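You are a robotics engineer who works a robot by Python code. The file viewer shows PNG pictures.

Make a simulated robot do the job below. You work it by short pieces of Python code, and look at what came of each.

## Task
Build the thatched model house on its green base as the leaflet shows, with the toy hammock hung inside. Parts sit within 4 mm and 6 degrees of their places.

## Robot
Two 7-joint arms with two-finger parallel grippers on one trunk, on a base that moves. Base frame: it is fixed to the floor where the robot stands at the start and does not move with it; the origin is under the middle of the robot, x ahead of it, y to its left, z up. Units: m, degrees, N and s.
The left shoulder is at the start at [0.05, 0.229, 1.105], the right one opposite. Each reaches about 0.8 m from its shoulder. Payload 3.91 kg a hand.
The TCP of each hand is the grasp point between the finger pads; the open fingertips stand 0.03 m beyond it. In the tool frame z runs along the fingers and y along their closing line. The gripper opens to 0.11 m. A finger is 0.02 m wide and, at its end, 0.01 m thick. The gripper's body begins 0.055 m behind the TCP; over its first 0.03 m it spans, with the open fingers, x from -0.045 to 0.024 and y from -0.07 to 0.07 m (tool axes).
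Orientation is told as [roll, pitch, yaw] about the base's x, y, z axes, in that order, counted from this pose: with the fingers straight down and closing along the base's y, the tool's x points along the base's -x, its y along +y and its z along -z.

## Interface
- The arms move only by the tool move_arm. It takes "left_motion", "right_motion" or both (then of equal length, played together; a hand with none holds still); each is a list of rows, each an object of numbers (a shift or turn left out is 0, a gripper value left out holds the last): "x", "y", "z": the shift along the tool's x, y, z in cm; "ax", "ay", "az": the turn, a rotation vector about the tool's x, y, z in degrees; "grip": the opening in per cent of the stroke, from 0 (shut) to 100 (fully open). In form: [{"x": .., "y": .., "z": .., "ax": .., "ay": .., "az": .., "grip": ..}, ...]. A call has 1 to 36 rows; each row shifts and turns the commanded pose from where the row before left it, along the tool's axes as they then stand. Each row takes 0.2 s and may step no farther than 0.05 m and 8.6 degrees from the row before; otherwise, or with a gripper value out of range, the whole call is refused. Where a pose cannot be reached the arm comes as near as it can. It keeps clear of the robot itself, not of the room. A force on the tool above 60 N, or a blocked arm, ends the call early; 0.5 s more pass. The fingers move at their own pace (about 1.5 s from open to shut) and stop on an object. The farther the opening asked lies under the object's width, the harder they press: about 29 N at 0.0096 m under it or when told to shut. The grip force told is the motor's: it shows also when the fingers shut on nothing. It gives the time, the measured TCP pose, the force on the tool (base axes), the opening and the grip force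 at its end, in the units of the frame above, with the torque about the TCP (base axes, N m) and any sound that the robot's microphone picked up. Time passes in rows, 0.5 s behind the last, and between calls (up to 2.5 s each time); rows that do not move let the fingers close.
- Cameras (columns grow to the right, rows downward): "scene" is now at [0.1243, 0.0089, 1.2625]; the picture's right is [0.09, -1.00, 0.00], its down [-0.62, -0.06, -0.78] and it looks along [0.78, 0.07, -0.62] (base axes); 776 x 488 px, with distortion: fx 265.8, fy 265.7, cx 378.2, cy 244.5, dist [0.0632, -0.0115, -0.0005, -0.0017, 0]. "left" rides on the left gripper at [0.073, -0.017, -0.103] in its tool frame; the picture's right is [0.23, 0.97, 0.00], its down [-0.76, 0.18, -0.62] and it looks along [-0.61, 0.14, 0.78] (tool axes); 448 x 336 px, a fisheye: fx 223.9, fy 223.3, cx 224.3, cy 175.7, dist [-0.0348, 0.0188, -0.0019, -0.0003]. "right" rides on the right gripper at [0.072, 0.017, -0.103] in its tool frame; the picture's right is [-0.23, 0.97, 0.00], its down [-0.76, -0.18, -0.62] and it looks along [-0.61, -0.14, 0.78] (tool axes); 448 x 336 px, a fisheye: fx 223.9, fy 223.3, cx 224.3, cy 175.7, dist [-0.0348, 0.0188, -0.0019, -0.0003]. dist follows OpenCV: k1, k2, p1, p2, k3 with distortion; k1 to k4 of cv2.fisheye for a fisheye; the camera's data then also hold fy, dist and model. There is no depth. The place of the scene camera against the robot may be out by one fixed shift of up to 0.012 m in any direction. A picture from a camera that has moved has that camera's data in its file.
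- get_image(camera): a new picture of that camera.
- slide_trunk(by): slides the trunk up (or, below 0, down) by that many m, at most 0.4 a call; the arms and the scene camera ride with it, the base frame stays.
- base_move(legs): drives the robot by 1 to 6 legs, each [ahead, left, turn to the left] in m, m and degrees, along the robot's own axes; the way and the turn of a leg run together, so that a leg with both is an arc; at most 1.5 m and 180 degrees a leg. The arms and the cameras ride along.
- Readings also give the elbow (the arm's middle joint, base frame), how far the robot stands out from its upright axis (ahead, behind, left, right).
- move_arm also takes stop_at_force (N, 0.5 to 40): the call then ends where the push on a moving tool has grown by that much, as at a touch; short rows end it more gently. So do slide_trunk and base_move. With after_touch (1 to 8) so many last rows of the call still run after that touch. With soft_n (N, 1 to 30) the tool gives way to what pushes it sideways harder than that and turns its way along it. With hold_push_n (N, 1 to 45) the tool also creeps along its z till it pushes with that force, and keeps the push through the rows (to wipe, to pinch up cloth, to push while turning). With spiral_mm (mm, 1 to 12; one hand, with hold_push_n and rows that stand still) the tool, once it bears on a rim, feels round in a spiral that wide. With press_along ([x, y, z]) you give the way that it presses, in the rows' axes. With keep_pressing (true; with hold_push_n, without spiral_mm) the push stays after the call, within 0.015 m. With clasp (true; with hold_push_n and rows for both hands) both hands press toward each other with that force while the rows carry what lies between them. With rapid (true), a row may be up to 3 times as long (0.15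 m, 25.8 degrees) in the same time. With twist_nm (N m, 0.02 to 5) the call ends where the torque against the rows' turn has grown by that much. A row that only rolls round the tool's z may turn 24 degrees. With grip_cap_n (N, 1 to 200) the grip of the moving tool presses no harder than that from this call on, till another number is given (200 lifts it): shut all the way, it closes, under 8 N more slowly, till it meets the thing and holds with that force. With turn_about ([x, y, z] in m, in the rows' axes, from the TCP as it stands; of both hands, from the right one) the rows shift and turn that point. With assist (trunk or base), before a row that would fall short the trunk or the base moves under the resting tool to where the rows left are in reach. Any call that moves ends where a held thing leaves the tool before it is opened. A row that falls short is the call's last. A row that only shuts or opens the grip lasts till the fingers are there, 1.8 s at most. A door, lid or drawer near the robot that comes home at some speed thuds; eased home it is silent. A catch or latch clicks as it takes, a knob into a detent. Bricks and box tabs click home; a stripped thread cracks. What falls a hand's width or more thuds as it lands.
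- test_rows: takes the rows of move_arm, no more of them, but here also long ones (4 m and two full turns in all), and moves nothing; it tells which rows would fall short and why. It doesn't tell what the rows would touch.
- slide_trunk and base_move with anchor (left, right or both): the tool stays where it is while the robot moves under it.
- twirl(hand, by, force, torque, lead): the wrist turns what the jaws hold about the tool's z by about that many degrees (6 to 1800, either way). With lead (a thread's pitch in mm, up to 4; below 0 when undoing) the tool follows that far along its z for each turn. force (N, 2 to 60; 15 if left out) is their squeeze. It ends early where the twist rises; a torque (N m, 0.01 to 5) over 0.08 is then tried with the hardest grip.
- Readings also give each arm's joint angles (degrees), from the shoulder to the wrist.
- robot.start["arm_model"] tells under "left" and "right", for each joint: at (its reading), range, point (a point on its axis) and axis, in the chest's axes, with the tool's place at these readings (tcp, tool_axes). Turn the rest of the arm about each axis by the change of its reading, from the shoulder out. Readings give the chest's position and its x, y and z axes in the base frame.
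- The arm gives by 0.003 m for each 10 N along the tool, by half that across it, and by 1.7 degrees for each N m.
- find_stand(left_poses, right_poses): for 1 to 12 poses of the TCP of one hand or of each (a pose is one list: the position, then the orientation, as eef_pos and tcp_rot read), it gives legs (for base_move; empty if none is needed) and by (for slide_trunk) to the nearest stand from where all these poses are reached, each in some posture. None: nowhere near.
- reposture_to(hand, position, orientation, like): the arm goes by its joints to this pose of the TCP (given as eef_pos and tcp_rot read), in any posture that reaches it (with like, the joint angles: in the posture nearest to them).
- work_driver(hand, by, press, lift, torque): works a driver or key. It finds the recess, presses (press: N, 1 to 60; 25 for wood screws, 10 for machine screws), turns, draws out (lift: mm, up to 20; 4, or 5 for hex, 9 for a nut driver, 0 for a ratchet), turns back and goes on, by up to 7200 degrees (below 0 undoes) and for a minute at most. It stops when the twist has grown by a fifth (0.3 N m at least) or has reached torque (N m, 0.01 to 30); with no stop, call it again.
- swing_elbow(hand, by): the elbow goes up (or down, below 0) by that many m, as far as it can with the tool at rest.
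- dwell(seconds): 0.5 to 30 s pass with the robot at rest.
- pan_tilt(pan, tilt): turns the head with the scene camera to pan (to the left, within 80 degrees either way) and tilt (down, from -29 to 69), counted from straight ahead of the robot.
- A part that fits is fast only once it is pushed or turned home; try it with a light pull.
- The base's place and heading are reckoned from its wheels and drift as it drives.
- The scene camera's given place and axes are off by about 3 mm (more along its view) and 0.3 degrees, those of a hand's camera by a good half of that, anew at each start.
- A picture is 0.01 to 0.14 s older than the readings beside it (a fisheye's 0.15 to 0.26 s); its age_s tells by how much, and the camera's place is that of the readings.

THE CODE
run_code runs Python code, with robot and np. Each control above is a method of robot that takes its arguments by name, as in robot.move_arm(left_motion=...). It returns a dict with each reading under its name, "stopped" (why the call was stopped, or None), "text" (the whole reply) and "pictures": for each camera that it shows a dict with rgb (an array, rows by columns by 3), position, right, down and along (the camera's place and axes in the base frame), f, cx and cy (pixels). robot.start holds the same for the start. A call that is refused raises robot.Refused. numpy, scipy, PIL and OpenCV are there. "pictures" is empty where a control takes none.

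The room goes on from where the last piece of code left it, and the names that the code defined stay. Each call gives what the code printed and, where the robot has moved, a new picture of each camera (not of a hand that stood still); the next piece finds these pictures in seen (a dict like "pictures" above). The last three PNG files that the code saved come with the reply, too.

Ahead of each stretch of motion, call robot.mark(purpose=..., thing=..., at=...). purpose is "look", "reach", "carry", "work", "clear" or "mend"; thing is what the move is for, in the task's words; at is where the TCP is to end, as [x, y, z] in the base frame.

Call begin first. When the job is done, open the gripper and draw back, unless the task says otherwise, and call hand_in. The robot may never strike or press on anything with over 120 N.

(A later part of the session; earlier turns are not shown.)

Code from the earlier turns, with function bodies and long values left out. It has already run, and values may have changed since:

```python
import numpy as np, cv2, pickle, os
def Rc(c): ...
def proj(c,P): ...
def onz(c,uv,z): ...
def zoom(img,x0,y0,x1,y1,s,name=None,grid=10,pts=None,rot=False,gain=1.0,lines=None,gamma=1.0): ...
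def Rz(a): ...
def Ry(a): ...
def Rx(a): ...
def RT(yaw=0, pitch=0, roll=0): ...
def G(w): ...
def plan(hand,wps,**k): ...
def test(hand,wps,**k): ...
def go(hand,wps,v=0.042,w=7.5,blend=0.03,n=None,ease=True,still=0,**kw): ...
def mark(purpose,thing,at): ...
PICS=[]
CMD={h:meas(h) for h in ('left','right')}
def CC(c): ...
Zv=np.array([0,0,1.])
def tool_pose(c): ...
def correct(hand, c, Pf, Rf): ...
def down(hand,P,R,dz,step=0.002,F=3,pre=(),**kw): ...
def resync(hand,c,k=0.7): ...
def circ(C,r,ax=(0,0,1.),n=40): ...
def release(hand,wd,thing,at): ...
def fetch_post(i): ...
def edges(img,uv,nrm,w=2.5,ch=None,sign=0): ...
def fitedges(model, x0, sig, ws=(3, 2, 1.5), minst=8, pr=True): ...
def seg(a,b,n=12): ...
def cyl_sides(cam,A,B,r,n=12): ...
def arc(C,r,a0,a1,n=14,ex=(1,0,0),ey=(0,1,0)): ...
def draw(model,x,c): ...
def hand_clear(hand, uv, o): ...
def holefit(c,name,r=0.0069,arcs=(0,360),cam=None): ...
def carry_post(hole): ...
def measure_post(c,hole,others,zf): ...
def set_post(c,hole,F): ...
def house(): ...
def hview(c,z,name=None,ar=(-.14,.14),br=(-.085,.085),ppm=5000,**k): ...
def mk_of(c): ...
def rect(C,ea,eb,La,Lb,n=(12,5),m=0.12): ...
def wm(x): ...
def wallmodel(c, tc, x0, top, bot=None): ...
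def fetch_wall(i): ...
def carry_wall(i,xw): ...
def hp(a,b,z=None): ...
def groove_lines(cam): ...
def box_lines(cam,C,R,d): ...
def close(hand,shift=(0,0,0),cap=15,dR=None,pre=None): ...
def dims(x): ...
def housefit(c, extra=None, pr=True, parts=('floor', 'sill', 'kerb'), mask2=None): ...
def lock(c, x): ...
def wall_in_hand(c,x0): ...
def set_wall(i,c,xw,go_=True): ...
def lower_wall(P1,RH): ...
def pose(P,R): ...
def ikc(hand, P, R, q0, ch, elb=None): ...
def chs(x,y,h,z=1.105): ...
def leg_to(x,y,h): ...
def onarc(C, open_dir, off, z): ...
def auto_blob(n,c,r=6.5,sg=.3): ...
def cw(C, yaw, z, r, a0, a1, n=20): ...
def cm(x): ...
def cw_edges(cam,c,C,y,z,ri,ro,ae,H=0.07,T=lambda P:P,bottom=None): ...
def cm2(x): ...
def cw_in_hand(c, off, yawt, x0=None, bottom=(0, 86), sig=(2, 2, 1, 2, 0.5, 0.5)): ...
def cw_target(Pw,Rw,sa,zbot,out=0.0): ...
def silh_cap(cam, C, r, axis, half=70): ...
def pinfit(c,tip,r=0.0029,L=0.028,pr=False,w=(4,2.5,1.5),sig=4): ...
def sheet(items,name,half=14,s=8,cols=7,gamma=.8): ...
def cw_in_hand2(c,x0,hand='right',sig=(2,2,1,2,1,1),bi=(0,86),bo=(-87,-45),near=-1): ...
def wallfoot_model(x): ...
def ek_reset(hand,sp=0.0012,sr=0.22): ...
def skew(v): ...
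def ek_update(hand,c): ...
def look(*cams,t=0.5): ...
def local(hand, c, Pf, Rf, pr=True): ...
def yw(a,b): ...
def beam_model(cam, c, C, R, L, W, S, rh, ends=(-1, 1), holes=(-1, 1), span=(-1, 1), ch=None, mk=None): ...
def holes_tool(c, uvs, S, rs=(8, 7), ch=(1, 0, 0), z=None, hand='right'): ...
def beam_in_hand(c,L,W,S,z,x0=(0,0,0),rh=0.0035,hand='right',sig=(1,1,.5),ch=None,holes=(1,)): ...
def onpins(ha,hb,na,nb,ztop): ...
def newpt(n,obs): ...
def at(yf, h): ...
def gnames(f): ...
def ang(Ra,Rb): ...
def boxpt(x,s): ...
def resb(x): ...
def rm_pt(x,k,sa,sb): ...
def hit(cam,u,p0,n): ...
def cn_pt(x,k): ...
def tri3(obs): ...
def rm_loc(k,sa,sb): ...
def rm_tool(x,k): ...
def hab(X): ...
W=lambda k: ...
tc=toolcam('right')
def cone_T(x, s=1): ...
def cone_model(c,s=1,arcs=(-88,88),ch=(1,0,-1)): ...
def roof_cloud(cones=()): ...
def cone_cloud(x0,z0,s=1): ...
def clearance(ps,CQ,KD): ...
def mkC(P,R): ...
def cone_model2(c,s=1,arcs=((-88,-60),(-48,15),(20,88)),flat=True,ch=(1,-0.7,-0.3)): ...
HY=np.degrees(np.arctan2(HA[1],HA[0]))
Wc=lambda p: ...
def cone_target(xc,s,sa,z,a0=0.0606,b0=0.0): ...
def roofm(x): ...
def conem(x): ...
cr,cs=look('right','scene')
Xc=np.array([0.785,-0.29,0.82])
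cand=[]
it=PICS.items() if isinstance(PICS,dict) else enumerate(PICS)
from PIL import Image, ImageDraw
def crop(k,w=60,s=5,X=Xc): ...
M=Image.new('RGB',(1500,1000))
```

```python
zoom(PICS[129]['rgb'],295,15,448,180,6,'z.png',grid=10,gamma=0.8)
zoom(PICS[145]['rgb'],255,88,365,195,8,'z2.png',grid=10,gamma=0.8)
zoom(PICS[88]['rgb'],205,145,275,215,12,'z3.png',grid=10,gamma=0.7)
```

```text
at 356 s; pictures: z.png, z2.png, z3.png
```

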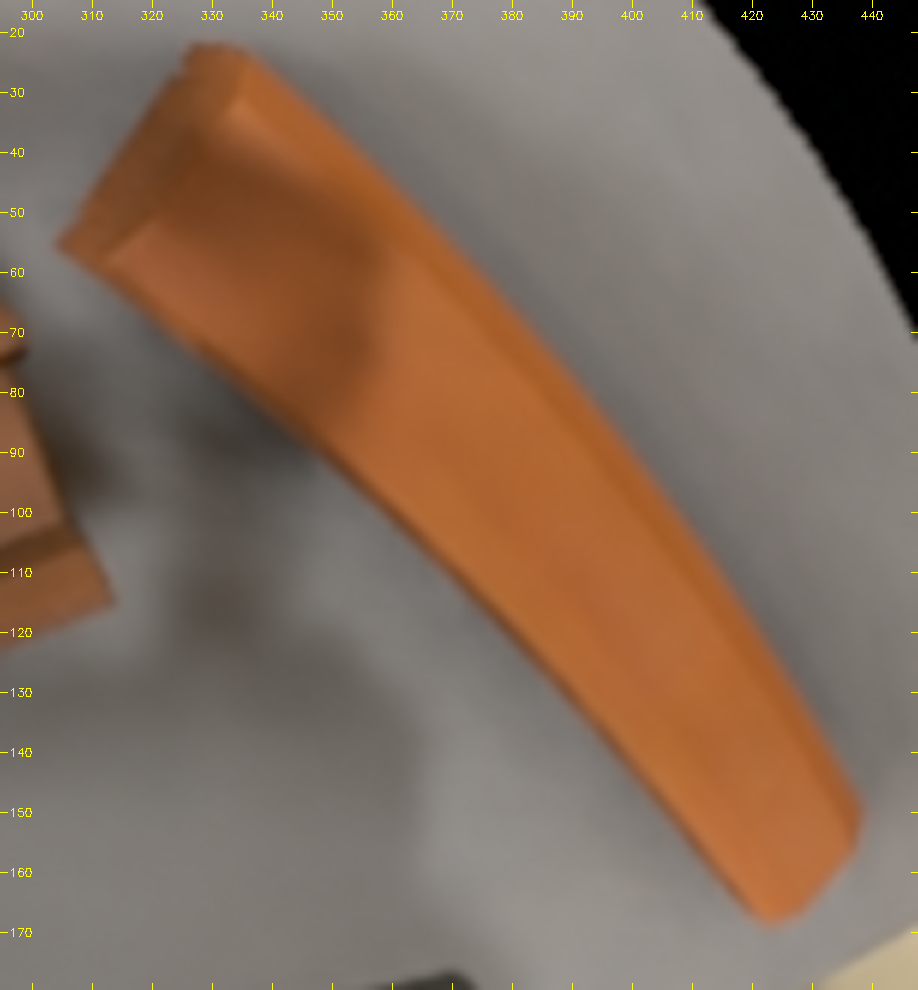

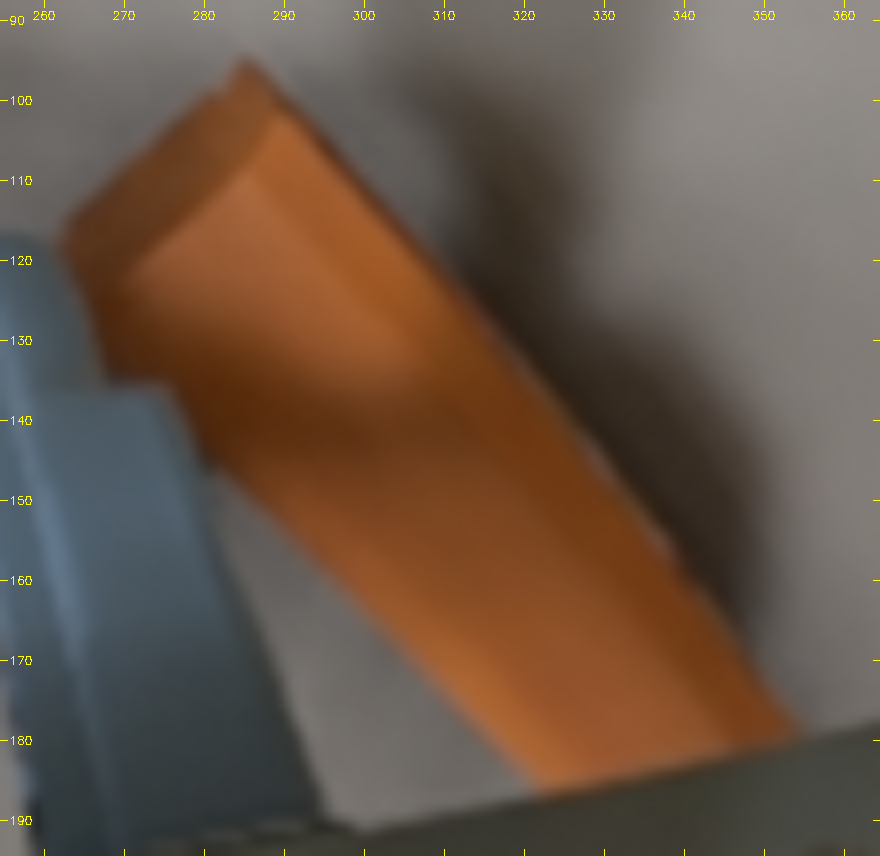

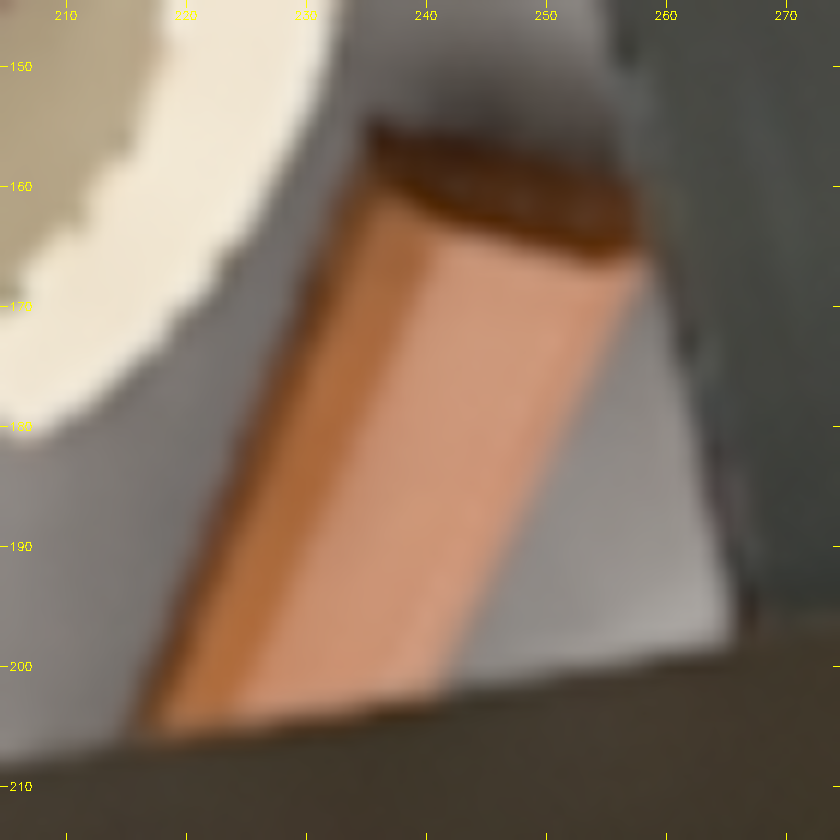

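```python
from scipy.optimize import least_squares
def capT(x):
    R=Rz(x[2]); return lambda p:np.array(p,float)@R.T+np.array([x[0],x[1],0.808])
def capP(x,e,s,lv):
    L,w_,wt,h1,h2=x[3:8]*1e-3
    return capT(x)([e*L/2,s*(wt if lv==2 else w_)/2,[0,h1,h2][lv]])
obsC=[(129,-1,1,0,(326.5,22)),(129,-1,-1,0,(303.8,55.3)),(129,-1,1,1,(336.5,24)),(129,-1,1,2,(334,31.5)),(129,-1,-1,2,(312.5,58.5)),
(129,1,1,1,(438.5,150)),(129,1,1,2,(436.5,157)),(129,1,-1,2,(425,169)),(129,1,-1,1,(421,167.5)),
(145,-1,1,0,(285.3,94.5)),(145,-1,1,1,(289.5,101)),(145,-1,1,2,(285,109)),(145,-1,-1,2,(269.5,123)),
(88,-1,-1,0,(235.5,154.5)),(88,-1,-1,1,(236,160)),(88,-1,-1,2,(241.3,163.6)),(88,-1,1,2,(254,167)),(88,-1,1,1,(258.5,166))]
CCs={k:CC(PICS[k]) for k in (88,125,127,129,131,133,145,159,72,74,107,174,176)}
def resC(x): return np.concatenate([proj(CCs[k],capP(x,e,s,lv))[0]-np.array(uv) for k,e,s,lv,uv in obsC])
sol=least_squares(resC,[0.785,-0.29,-50,170,30,18,12,17]); xk=sol.x; print(xk.round(4),resC(xk).round(1))
def caplines(x):
    out=[]
    for s in(-1,1):
        for lv in range(3): out.append(seg(capP(x,-1,s,lv),capP(x,1,s,lv),14))
    return np.concatenate(out)
M=Image.new('RGB',(1500,1000))
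for i,(k,w_) in enumerate([(88,70),(129,110),(145,100),(159,30),(174,0),(72,40)]):
    X_=Xc if w_ else capP(xk,-1,0,1); w_=w_ or 30
    im_=crop(k,w_,X=X_); uv=proj(CCs[k],X_)[0]; x0,y0=int(uv[0]-w_),int(uv[1]-w_); d=ImageDraw.Draw(im_)
    for p in proj(CCs[k],caplines(xk)):
        q=(p-[x0,y0]+0.5)*250/w_; d.ellipse([q[0]-1,q[1]-1,q[0]+1,q[1]+1],fill=(0,255,0))
    M.paste(im_,(500*(i%3),500*(i//3)))
M.save('z.png')
```

```text
[  0.8439  -0.3573 -47.7353 324.6454  32.7676  24.2061 -99.6676 -82.2787] [ 29.3  27.9  29.8  30.7 -27.9  13.3 -21.6  10.3 -11.    2.   -5.4   1.2   0.7   1.3   4.6  -1.1   2.1  -3.6  22.6  25.4  -8.7 -14.9  -3.2 -16.2  -1.8 -15.6
  -7.8  69.8  -9.   24.7 -16.4  26.7 -41.5  21.2 -47.9  15.9]
at 356 s; pictures: z.png
```

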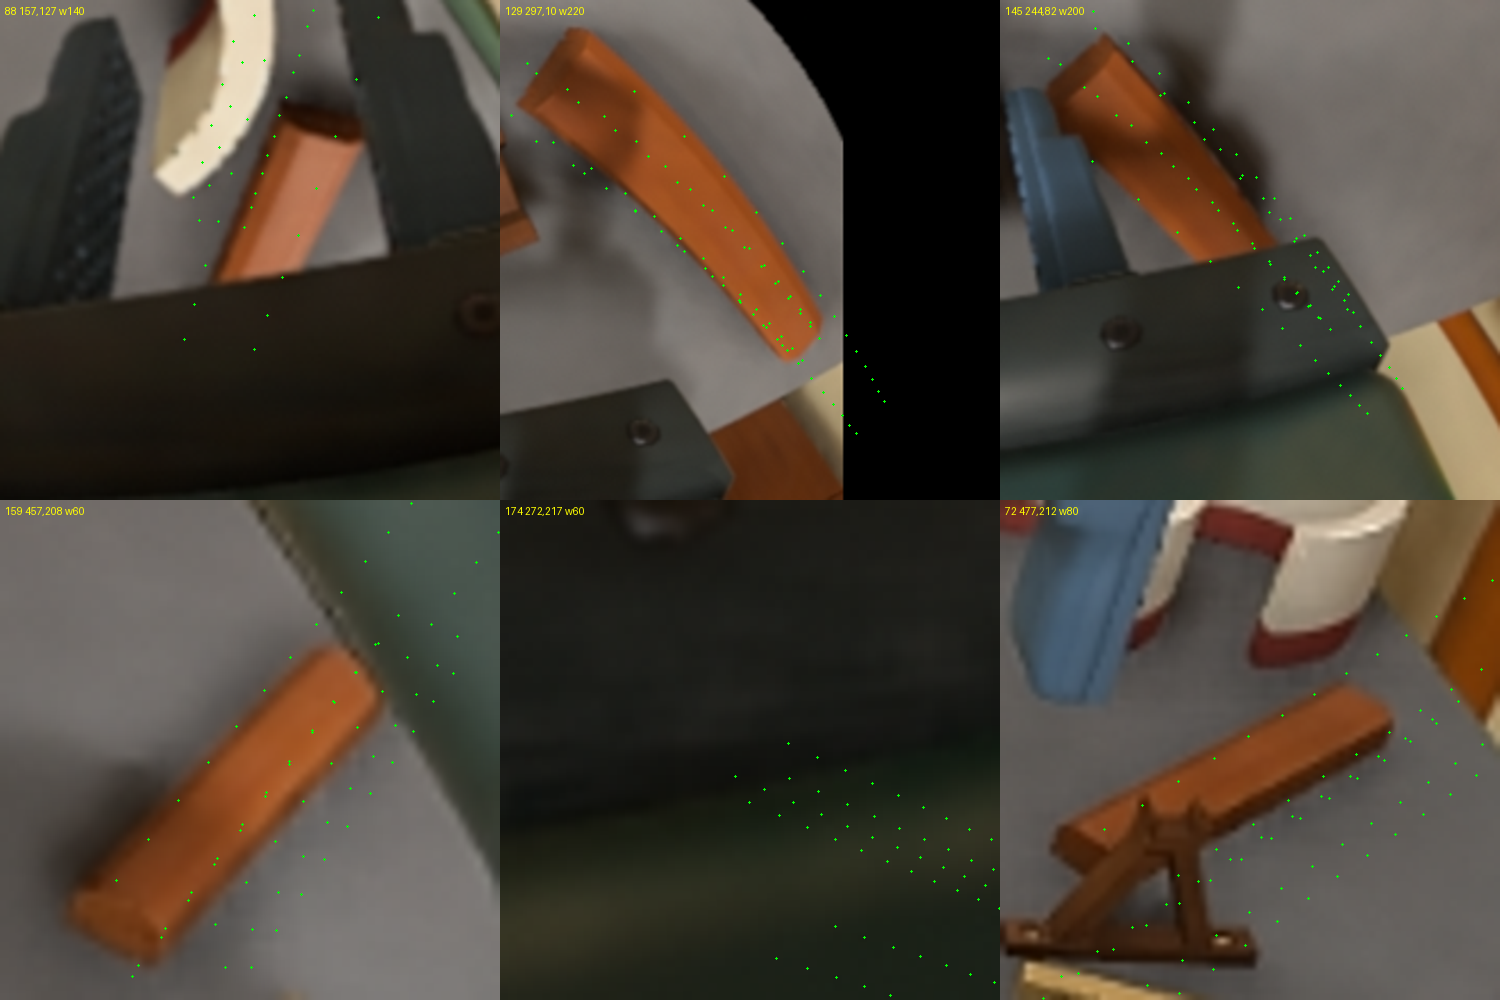

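```python
for k,e,s,lv,uv in obsC: print(k,e,s,lv,onz(CCs[k],uv,0.808+[0,.012,.017][lv])[0].round(4))
obsC=[(k,-e,-s,lv,uv) if k==88 else (k,e,s,lv,uv) for k,e,s,lv,uv in obsC]
sol=least_squares(resC,[0.785,-0.29,-50,170,30,18,12,17]); xk=sol.x; print(xk.round(4),resC(xk).round(1))
def show_cap(xk,lst):
    M=Image.new('RGB',(1500,1000))
    for i,(k,w_) in enumerate(lst):
        X_=np.r_[xk[:2],0.82] if w_ else capP(xk,-1,0,1); w_=w_ or 30
        im_=crop(k,w_,X=X_); cc=CC(PICS[k]); uv=proj(cc,X_)[0]; x0,y0=int(uv[0]-w_),int(uv[1]-w_); d=ImageDraw.Draw(im_)
        for p in proj(cc,caplines(xk)):
            q=(p-[x0,y0]+0.5)*250/w_; d.ellipse([q[0]-1,q[1]-1,q[0]+1,q[1]+1],fill=(0,255,0))
        M.paste(im_,(500*(i%3),500*(i//3)))
    M.save('z.png')
print([(k,PICS[k]['cam'],PICS[k]['t']) for k in range(168,181)])
show_cap(xk,[(88,70),(129,110),(145,100),(159,30),(cr['id']-5,0),(72,40)])
```

```text
129 -1 1 0 [ 0.7299 -0.2024  0.808 ]
129 -1 -1 0 [ 0.7069 -0.2206  0.808 ]
129 -1 1 1 [ 0.7309 -0.2036  0.82  ]
129 -1 1 2 [ 0.7254 -0.2071  0.825 ]
129 -1 -1 2 [ 0.7068 -0.2199  0.825 ]
129 1 1 1 [ 0.838  -0.3396  0.82  ]
129 1 1 2 [ 0.8306 -0.3425  0.825 ]
129 1 -1 2 [ 0.8147 -0.3525  0.825 ]
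129 1 -1 1 [ 0.8128 -0.3538  0.82  ]
145 -1 1 0 [ 0.7288 -0.2026  0.808 ]
145 -1 1 1 [ 0.7288 -0.2036  0.82  ]
145 -1 1 2 [ 0.724  -0.2073  0.825 ]
145 -1 -1 2 [ 0.7122 -0.2168  0.825 ]
88 -1 -1 0 [ 0.8309 -0.3334  0.808 ]
88 -1 -1 1 [ 0.8308 -0.3334  0.82  ]
88 -1 -1 2 [ 0.8259 -0.3375  0.825 ]
88 -1 1 2 [ 0.8129 -0.3474  0.825 ]
88 -1 1 1 [ 0.8075 -0.3514  0.82  ]
[  0.7689  -0.2778 -51.8043 167.1716  29.1292  18.6433  14.9739  18.2691] [-1.3  1.3 -1.3  1.1 -1.2  0.1 -0.6 -0.7  4.5 -4.1 -1.  -0.7 -0.1 -2.2  0.3 -1.2 -0.7  1.9 -0.1  0.7  0.9  0.8  1.1 -0.7 -2.8  2.5  0.2 -1.1  0.3  0.3 -0.7
 -0.6  1.2 -0.3  0.4  0.1]
[(168, 'right', 324.8), (169, 'scene', 324.8), (170, 'right', 331.8), (171, 'scene', 331.8), (172, 'right', 339.9), (173, 'scene', 339.9), (174, 'right', 342.9), (175, 'scene', 342.9), (176, 'right', 348.6), (177, 'scene', 348.6), (178, 'right', 353.6), (179, 'scene', 353.6), (180, 'right', 356.5)]
at 356 s; pictures: z.png
```

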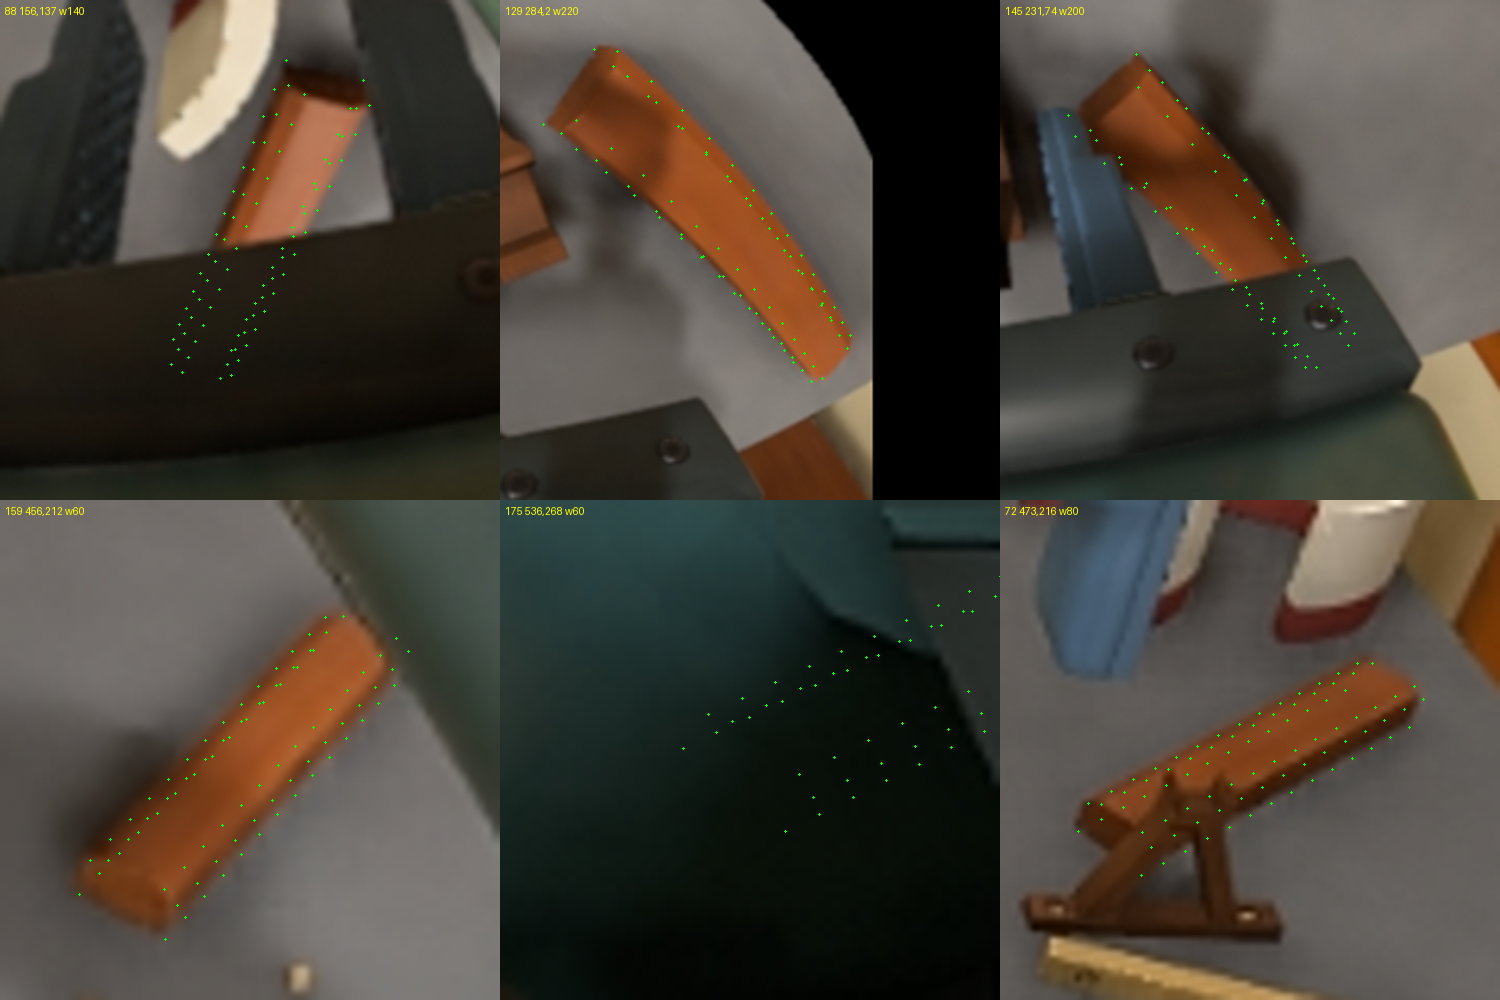

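```python
obsC=[o if o[:4]!=(129,-1,-1,2) else (129,-1,-1,1,(312.5,58.5)) for o in obsC]
sol=least_squares(resC,xk,loss='soft_l1'); xk=sol.x; print(xk.round(4),resC(xk).round(1))
show_cap(xk,[(88,70),(129,110),(145,100),(159,30),(176,0),(125,110)])
Pk=np.r_[xk[:2],0.808+0.03+0.003]; Rk=RT(xk[2]+360)
Pc_,Rc__=CMD['right']
wps=[(Pc_+Zv*0.04,Rc__,None),(np.r_[0.62,0.17,1.075],RT(280),G(0.052)),(Pk+Zv*0.07,Rk,None),(Pk+Zv*0.025,Rk,None)]
print(test('right',wps)['text'][:600])
print(test('right',wps+[(Pk,Rk,None)])['text'][:600])
for q in plan('right',wps)[0]: print(q[0].round(3),hab(q[0]))
```

```text
[  0.7695  -0.2774 -52.0452 167.2608  28.3172  15.7567  15.2778  19.2145] [-0.7  0.7 -0.2 -0.7 -0.4 -0.5 -0.2 -0.1 -0.8 -0.1 -0.8 -0.4 -0.2 -0.8  1.9 -1.8 -0.   1.6  0.5  0.2  1.7  0.4  1.   0.2 -0.1  0.8  0.3 -1.1  0.4  0.4  0.3
  0.  -0.  -0.2 -0.1  0.1]
20 rows: every row is in reach
every row is in reach
20 rows: every row is in reach
every row is in reach
[0.553 0.31  1.072] [ -70.7    0.4 1071.7]
[0.562 0.291 1.088] [ -90.4    9.  1087.8]
[0.579 0.255 1.084] [-126.6   24.8 1084. ]
[0.596 0.219 1.08 ] [-162.8   40.6 1080.3]
[0.613 0.184 1.076] [-199.    56.1 1076. ]
[0.627 0.148 1.067] [-235.1   68.9 1066.9]
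[0.639 0.113 1.054] [-271.1   79.5 1053.9]
[0.651 0.077 1.041] [-307.    90.1 1040.9]
[0.663 0.041 1.028] [-343.   100.7 1027.9]
[0.675 0.006 1.015] [-379.   111.2 1014.8]
[ 0.687 -0.03   1.002] [-414.9  121.8 1001.8]
[ 0.699 -0.065  0.989] [-450.9  132.3  988.8]
[ 0.71  -0.101  0.976] [-486.9  142.9  975.7]
[ 0.722 -0.136  0.963] [-522.9  153.5  962.7]
[ 0.734 -0.172  0.95 ] [-558.8  164.   949.7]
[ 0.746 -0.207  0.937] [-594.8  174.6  936.6]
[ 0.758 -0.243  0.924] [-630.8  185.2  923.6]
[ 0.768 -0.273  0.907] [-661.5  194.2  906.7]
[ 0.769 -0.277  0.88 ] [-665.5  195.4  879.9]
[ 0.769 -0.277  0.866] [-665.5  195.4  866. ]
at 356 s; pictures: scene, z.png
```

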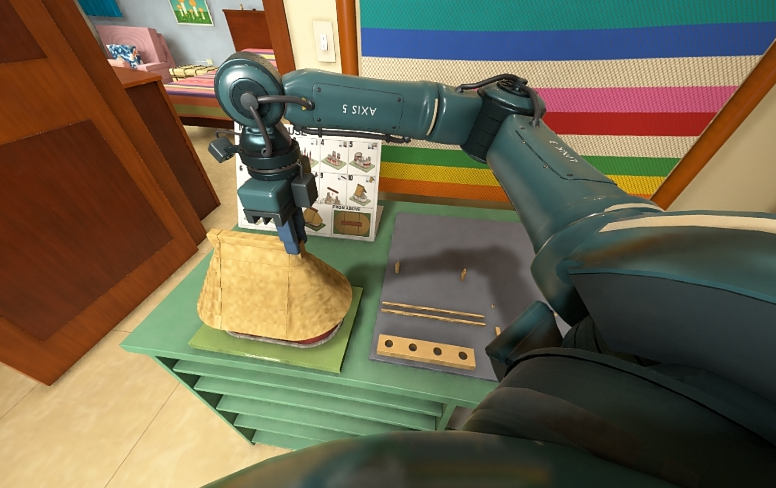

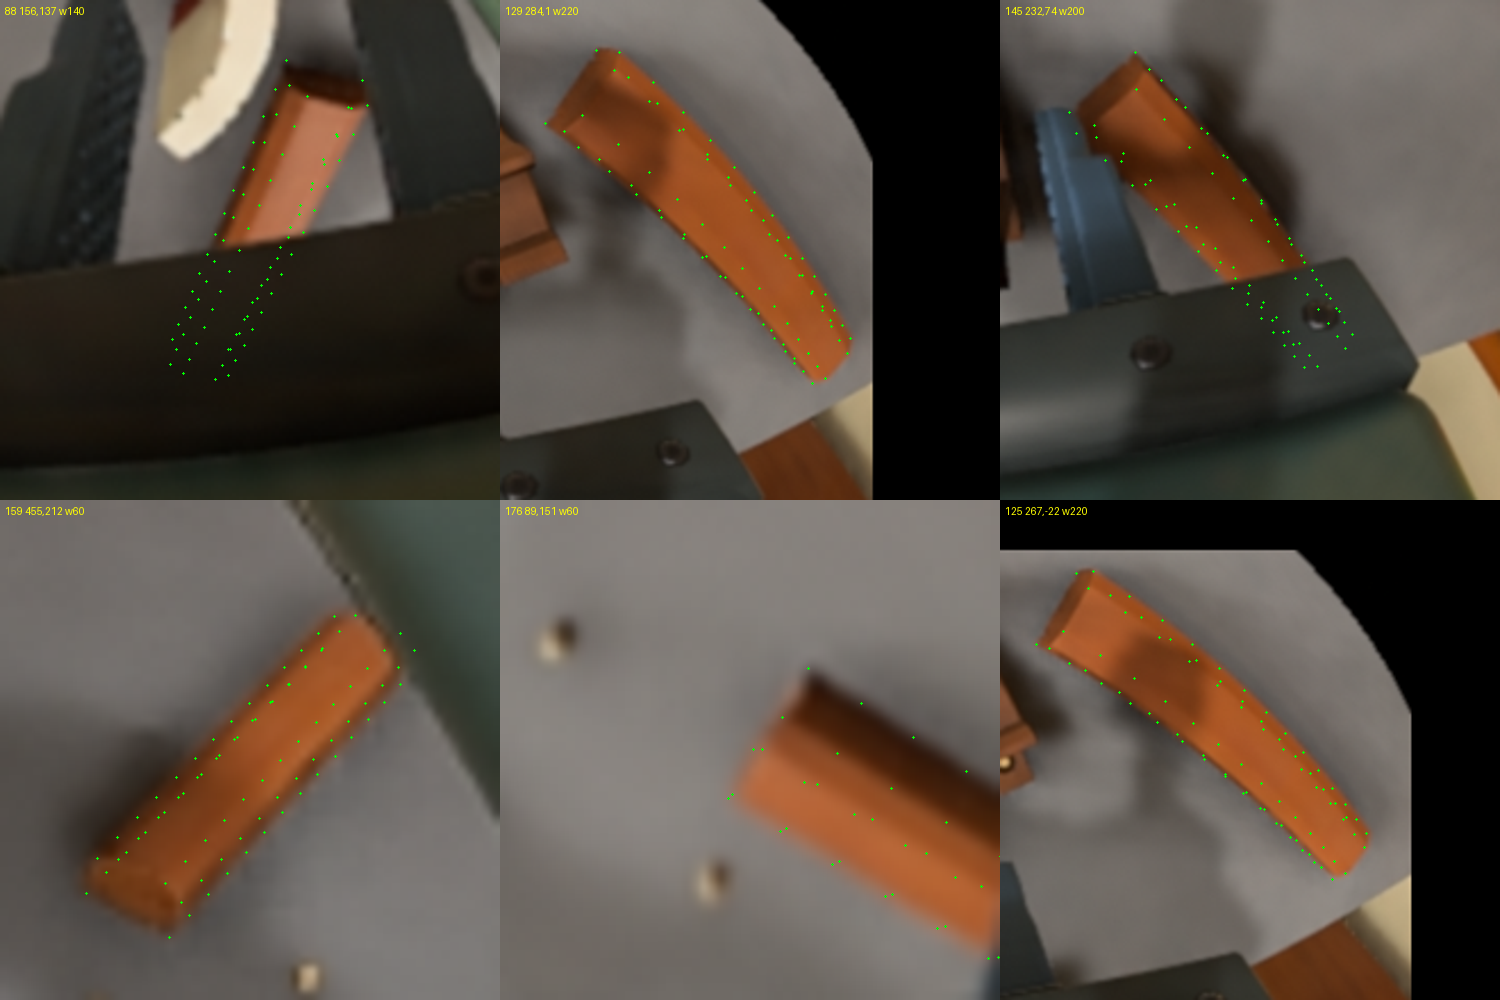

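```python
Pk=np.r_[xk[:2],0.841]+Rk[:,0]*0.015
wps=[(Pc_+Zv*0.04,Rc__,None),(np.r_[0.62,0.17,1.075],RT(280),G(0.052)),(Pk+Zv*0.07,Rk,None),(Pk+Zv*0.008,Rk,None)]
r=release('right',0.032,'second roof end',Pc_+Zv*0.04)
mark('reach','ridge cap',Pk)
r=go('right',wps)
cr,cs=look('right','scene'); r58,s89=cr,cs
Pt,Rt=tool_pose(cr)
zoom(cr['rgb'],130,0,320,215,4.5,'z.png',grid=10,pts=list(proj(CC(cr),caplines(xk))))
zoom(cs['rgb'],180,190,380,380,5,'z2.png',grid=10)
```

```text
t=361.5 right pos [ 0.7594 -0.2653  0.846 ] rot [0.2, 0.3, -52.2] d(mm) [-0.8  0.3 -3. ] da 0.4 F [0.0, -0.3, 0.3] T [0.0, 0.06, -0.01] open 0.0519 gf 0.1 q [94.4, 122.1, -114.0, 86.9, -91.0, 69.5, -111.9] pic 180
  | right joints allow a turn about the tool's z of: [280.0, -60.0] | stops so far: 1
t=362.0 right pos [ 0.7593 -0.2653  0.8465] rot [0.2, 0.2, -52.2] d(mm) [-0.9  0.3 -2.5] da 0.3 F [0.7, 0.5, 0.0] T [0.0, 0.0, 0.0] open 0.0519 gf 0.2 q [94.4, 122.2, -113.8, 87.1, -91.0, 69.6, -111.8] pic 180
  | stops so far: 1
at 362 s; pictures: scene, right, z.png, z2.png
```

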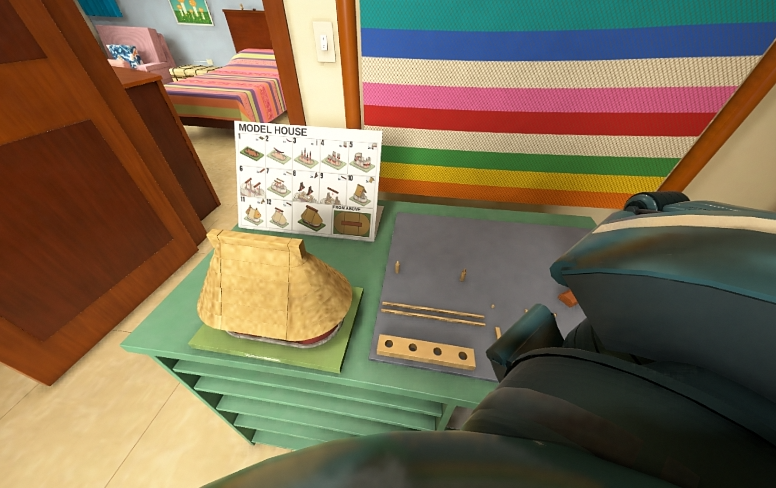

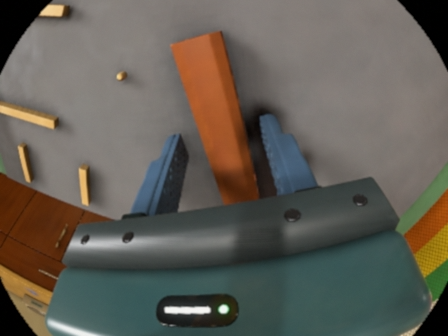

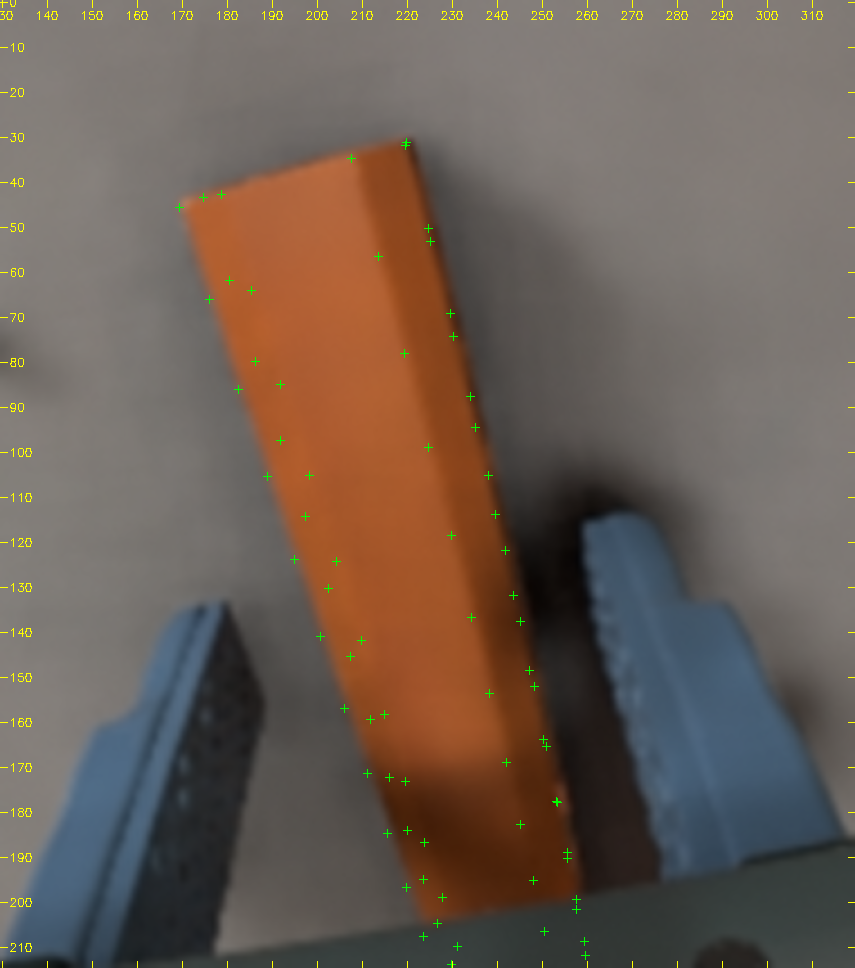

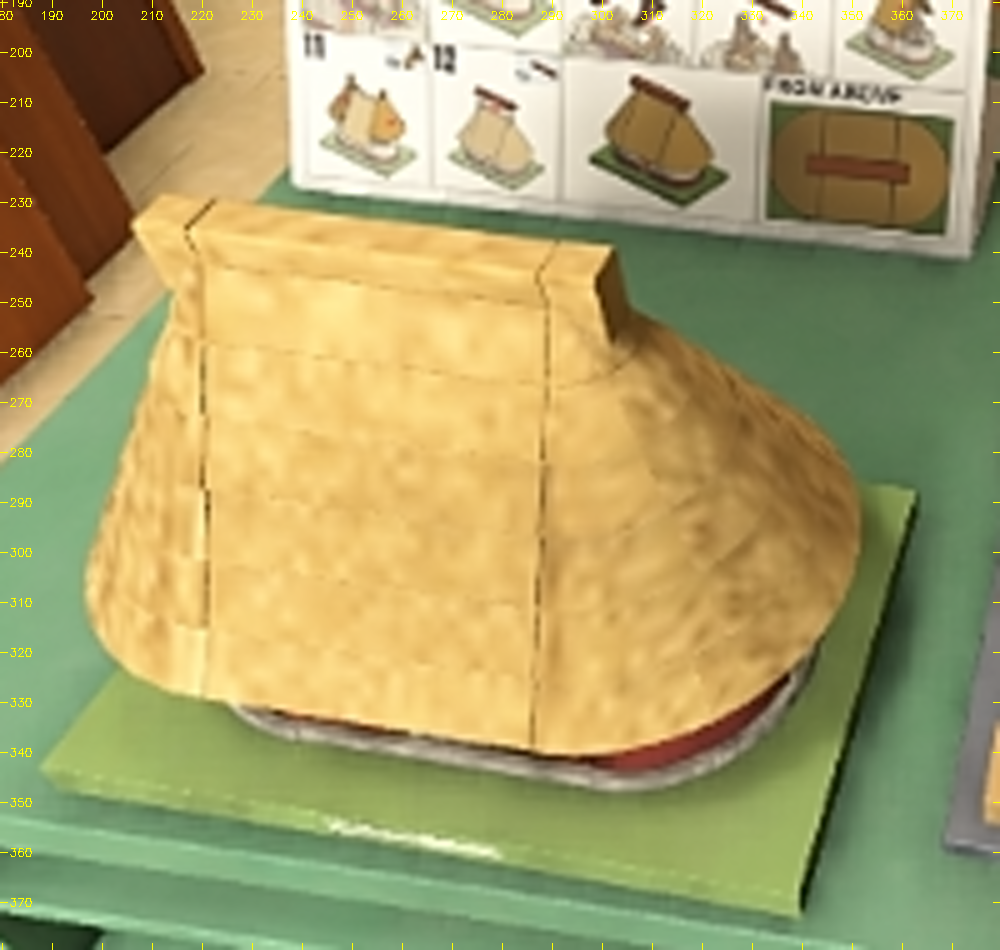

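```python
Lk,wk,wtk,h1k,h2k=0.1673,0.0283,0.0158,0.0150,0.0192
def cap_T(x):  # origin: middle of the cap's underside; x along it, z down
    R=Rz(x[5])@Ry(x[4])@Rx(x[3]); return (lambda p:np.array(p)@R.T+np.array(x[:3])*1e-3),R
def cap_model(c,lo=-0.025,mask=True,free=False):
    mk=mk_of(c) if mask else None; im=c['rgb']
    def m(x):
        T_,_=cap_T(x); o=dict(mask=mk); out=[]
        w_,wt_=(x[6]*1e-3,x[7]*1e-3) if free else (wk,wtk)
        out.append((tc,im,T_(seg([Lk/2,-wtk/2,-h2k],[Lk/2,wtk/2,-h2k],10)),dict(o,wt=1.5)))
        out.append((tc,im,T_(seg([Lk/2-.003,-w_/2,-h1k],[lo,-w_/2,-h1k],30)),o))
        out.append((tc,im,T_(seg([Lk/2-.003,w_/2,-h1k],[lo,w_/2,-h1k],30)),dict(o,ch=(1,-.5,-.5))))
        out.append((tc,im,T_(seg([Lk/2-.003,wt_/2,-h2k],[max(lo,0.02),wt_/2,-h2k],20)),o))
        return out
    return m
g=Rt.T@(np.r_[xk[:2],0.808]-Pt)*1e3; print(g,Pt)
xq=fitedges(cap_model(cr),np.r_[g,0,0,0],[2,2,0.8,.3,.3,1.5])
pts=[]
for e in cap_model(cr)(xq): pts+=list(proj(tc,e[2])[::2])
zoom(cr['rgb'],130,0,320,215,4.5,'z.png',grid=10,pts=pts)
```

```text
[-15.7127   0.9278  38.4527] [ 0.759  -0.2656  0.8464]
fit [-15.07   1.95  37.38  -0.17  -0.02  -0.64] +- [0.1  0.1  0.32 0.28 0.26 0.07] res [(10, -0.0), (30, -0.0), (30, 0.1), (20, -0.1)]
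at 362 s; pictures: z.png
```

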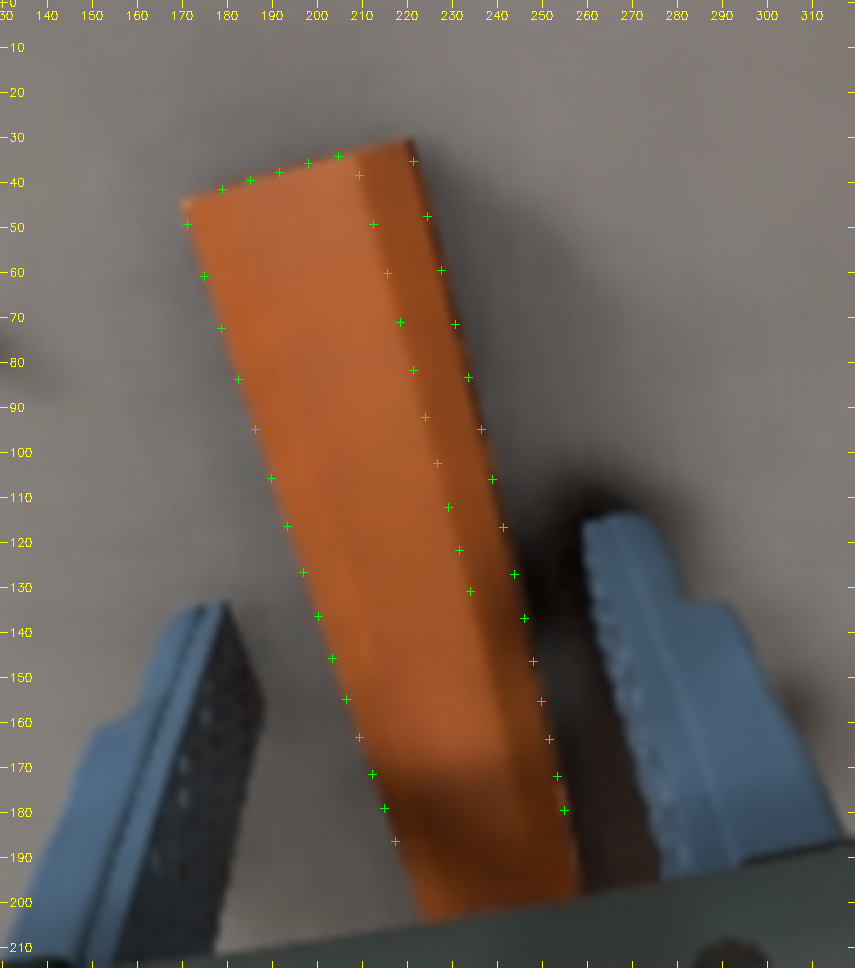

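```python
mark('reach','ridge cap',Pk)
r=close('right',(0,0.0017,0.005),cap=25,dR=Rz(-0.6))
Ph=hp(0.015,0,1.031+0.033+0.016); Rh=RT(HY+180)
Pc_,Rc__=CMD['right']
wps=[(Pc_+Zv*0.07,Rc__,None),(np.r_[0.63,0.10,1.085],RT(278),None),(hp(-0.08,0.005,1.10),Rh,None),(Ph,Rh,None)]
print(Ph,test('right',wps)['text'][:300])
for q in plan('right',wps)[0]: print(q[0].round(3),hab(q[0]))
```

```text
t=363.2 right pos [ 0.7618 -0.2645  0.8411] rot [0.2, 0.3, -51.5] d(mm) [ 0.9 -0.  -1.5] da 0.3 F [-0.2, 0.7, 0.6] T [-0.01, -0.03, -0.03] open 0.0291 gf 22.2 q [94.5, 121.5, -114.8, 86.5, -90.8, 68.9, -112.3] pic 182
  | right joints allow a turn about the tool's z of: [280.0, -60.0] | stops so far: 1
21 rows: every row is in reach
[0.5492 0.3955 1.08  ] every row is in reach
[ 0.761 -0.264  0.865] [-652.3  187.3  865.1]
[ 0.76  -0.261  0.903] [-648.3  186.1  903.3]
[ 0.75  -0.235  0.927] [-622.3  177.8  926.6]
[ 0.738 -0.2    0.943] [-586.6  166.4  943.2]
[ 0.725 -0.164  0.96 ] [-551.   155.1  959.9]
[ 0.712 -0.129  0.977] [-515.3  143.7  976.6]
[ 0.7   -0.094  0.993] [-479.6  132.4  993.2]
[ 0.687 -0.059  1.01 ] [-444.   121.  1009.9]
[ 0.674 -0.023  1.027] [-408.3  109.7 1026.6]
[0.662 0.012 1.043] [-372.6   98.3 1043.2]
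[0.649 0.047 1.06 ] [-337.    87.  1059.9]
[0.636 0.082 1.076] [-301.3   75.6 1076.3]
[0.623 0.119 1.086] [-264.    63.7 1086.2]
[0.609 0.157 1.089] [-225.1   51.3 1089.3]
[0.595 0.196 1.092] [-186.2   38.9 1092.2]
[0.582 0.234 1.095] [-147.2   26.5 1095. ]
[0.568 0.273 1.098] [-108.3   14.  1097.9]
[0.557 0.312 1.097] [ -69.     5.2 1096.9]
[0.553 0.352 1.089] [ -29.     2.3 1089.3]
[0.55  0.382 1.083] [   1.     0.7 1083. ]
[0.549 0.395 1.08 ] [  15.   -0. 1080.]
at 363 s; pictures: scene, right
```

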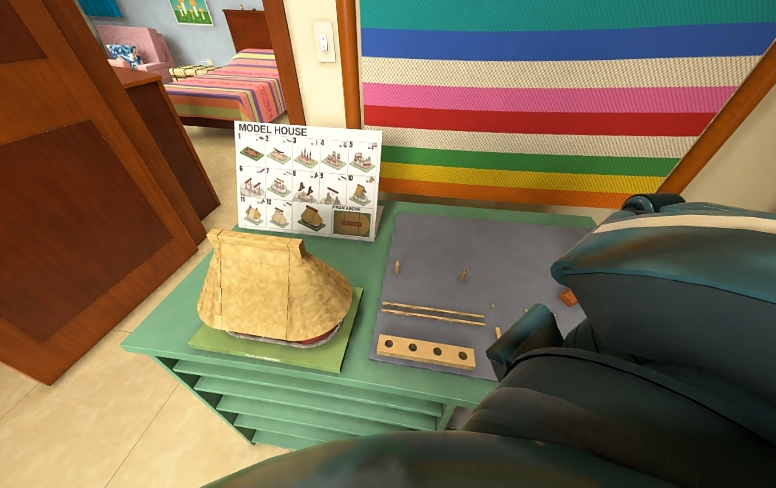

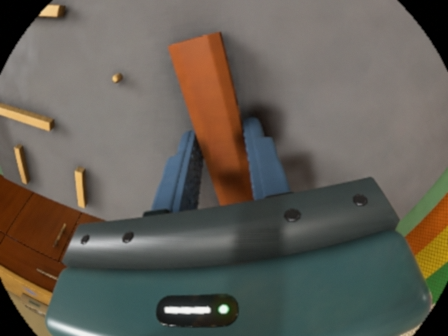

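```python
Ph=hp(-0.005,0,1.080)
wps=[(Pc_+Zv*0.07,Rc__,None),(np.r_[0.63,0.10,1.085],RT(278),None),(hp(-0.09,0.005,1.097),Rh,None),(Ph,Rh,None)]
mark('carry','ridge cap',hp(0.015,0,1.055))
r=go('right',wps)
cr,cs=look('right','scene'); r59,s90=cr,cs
zoom(cr['rgb'],90,0,330,215,4.2,'z.png',grid=10)
zoom(cs['rgb'],180,190,380,380,5,'z2.png',grid=10)
```

```text
t=367.9 right pos [0.5492 0.3741 1.0803] rot [-0.1, 0.4, -87.8] d(mm) [-0.7 -1.4  0.3] da 0.4 F [0.4, -0.4, 0.5] T [0.0, -0.01, 0.02] open 0.0291 gf 22.0 q [101.8, 28.2, -86.2, 88.8, -79.7, 99.1, 20.1] pic 182
  | right joints allow a turn about the tool's z of: [150.0, -190.0] | stops so far: 1
t=368.4 right pos [0.5494 0.3738 1.0804] rot [-0.2, 0.4, -87.8] d(mm) [-0.5 -1.7  0.4] da 0.5 F [0.6, -0.2, -0.3] T [-0.03, -0.01, -0.02] open 0.0291 gf 22.3 q [101.8, 28.3, -86.2, 88.9, -79.6, 99.2, 20.1] pic 182
  | stops so far: 1
at 368 s; pictures: scene, right, z.png, z2.png
```

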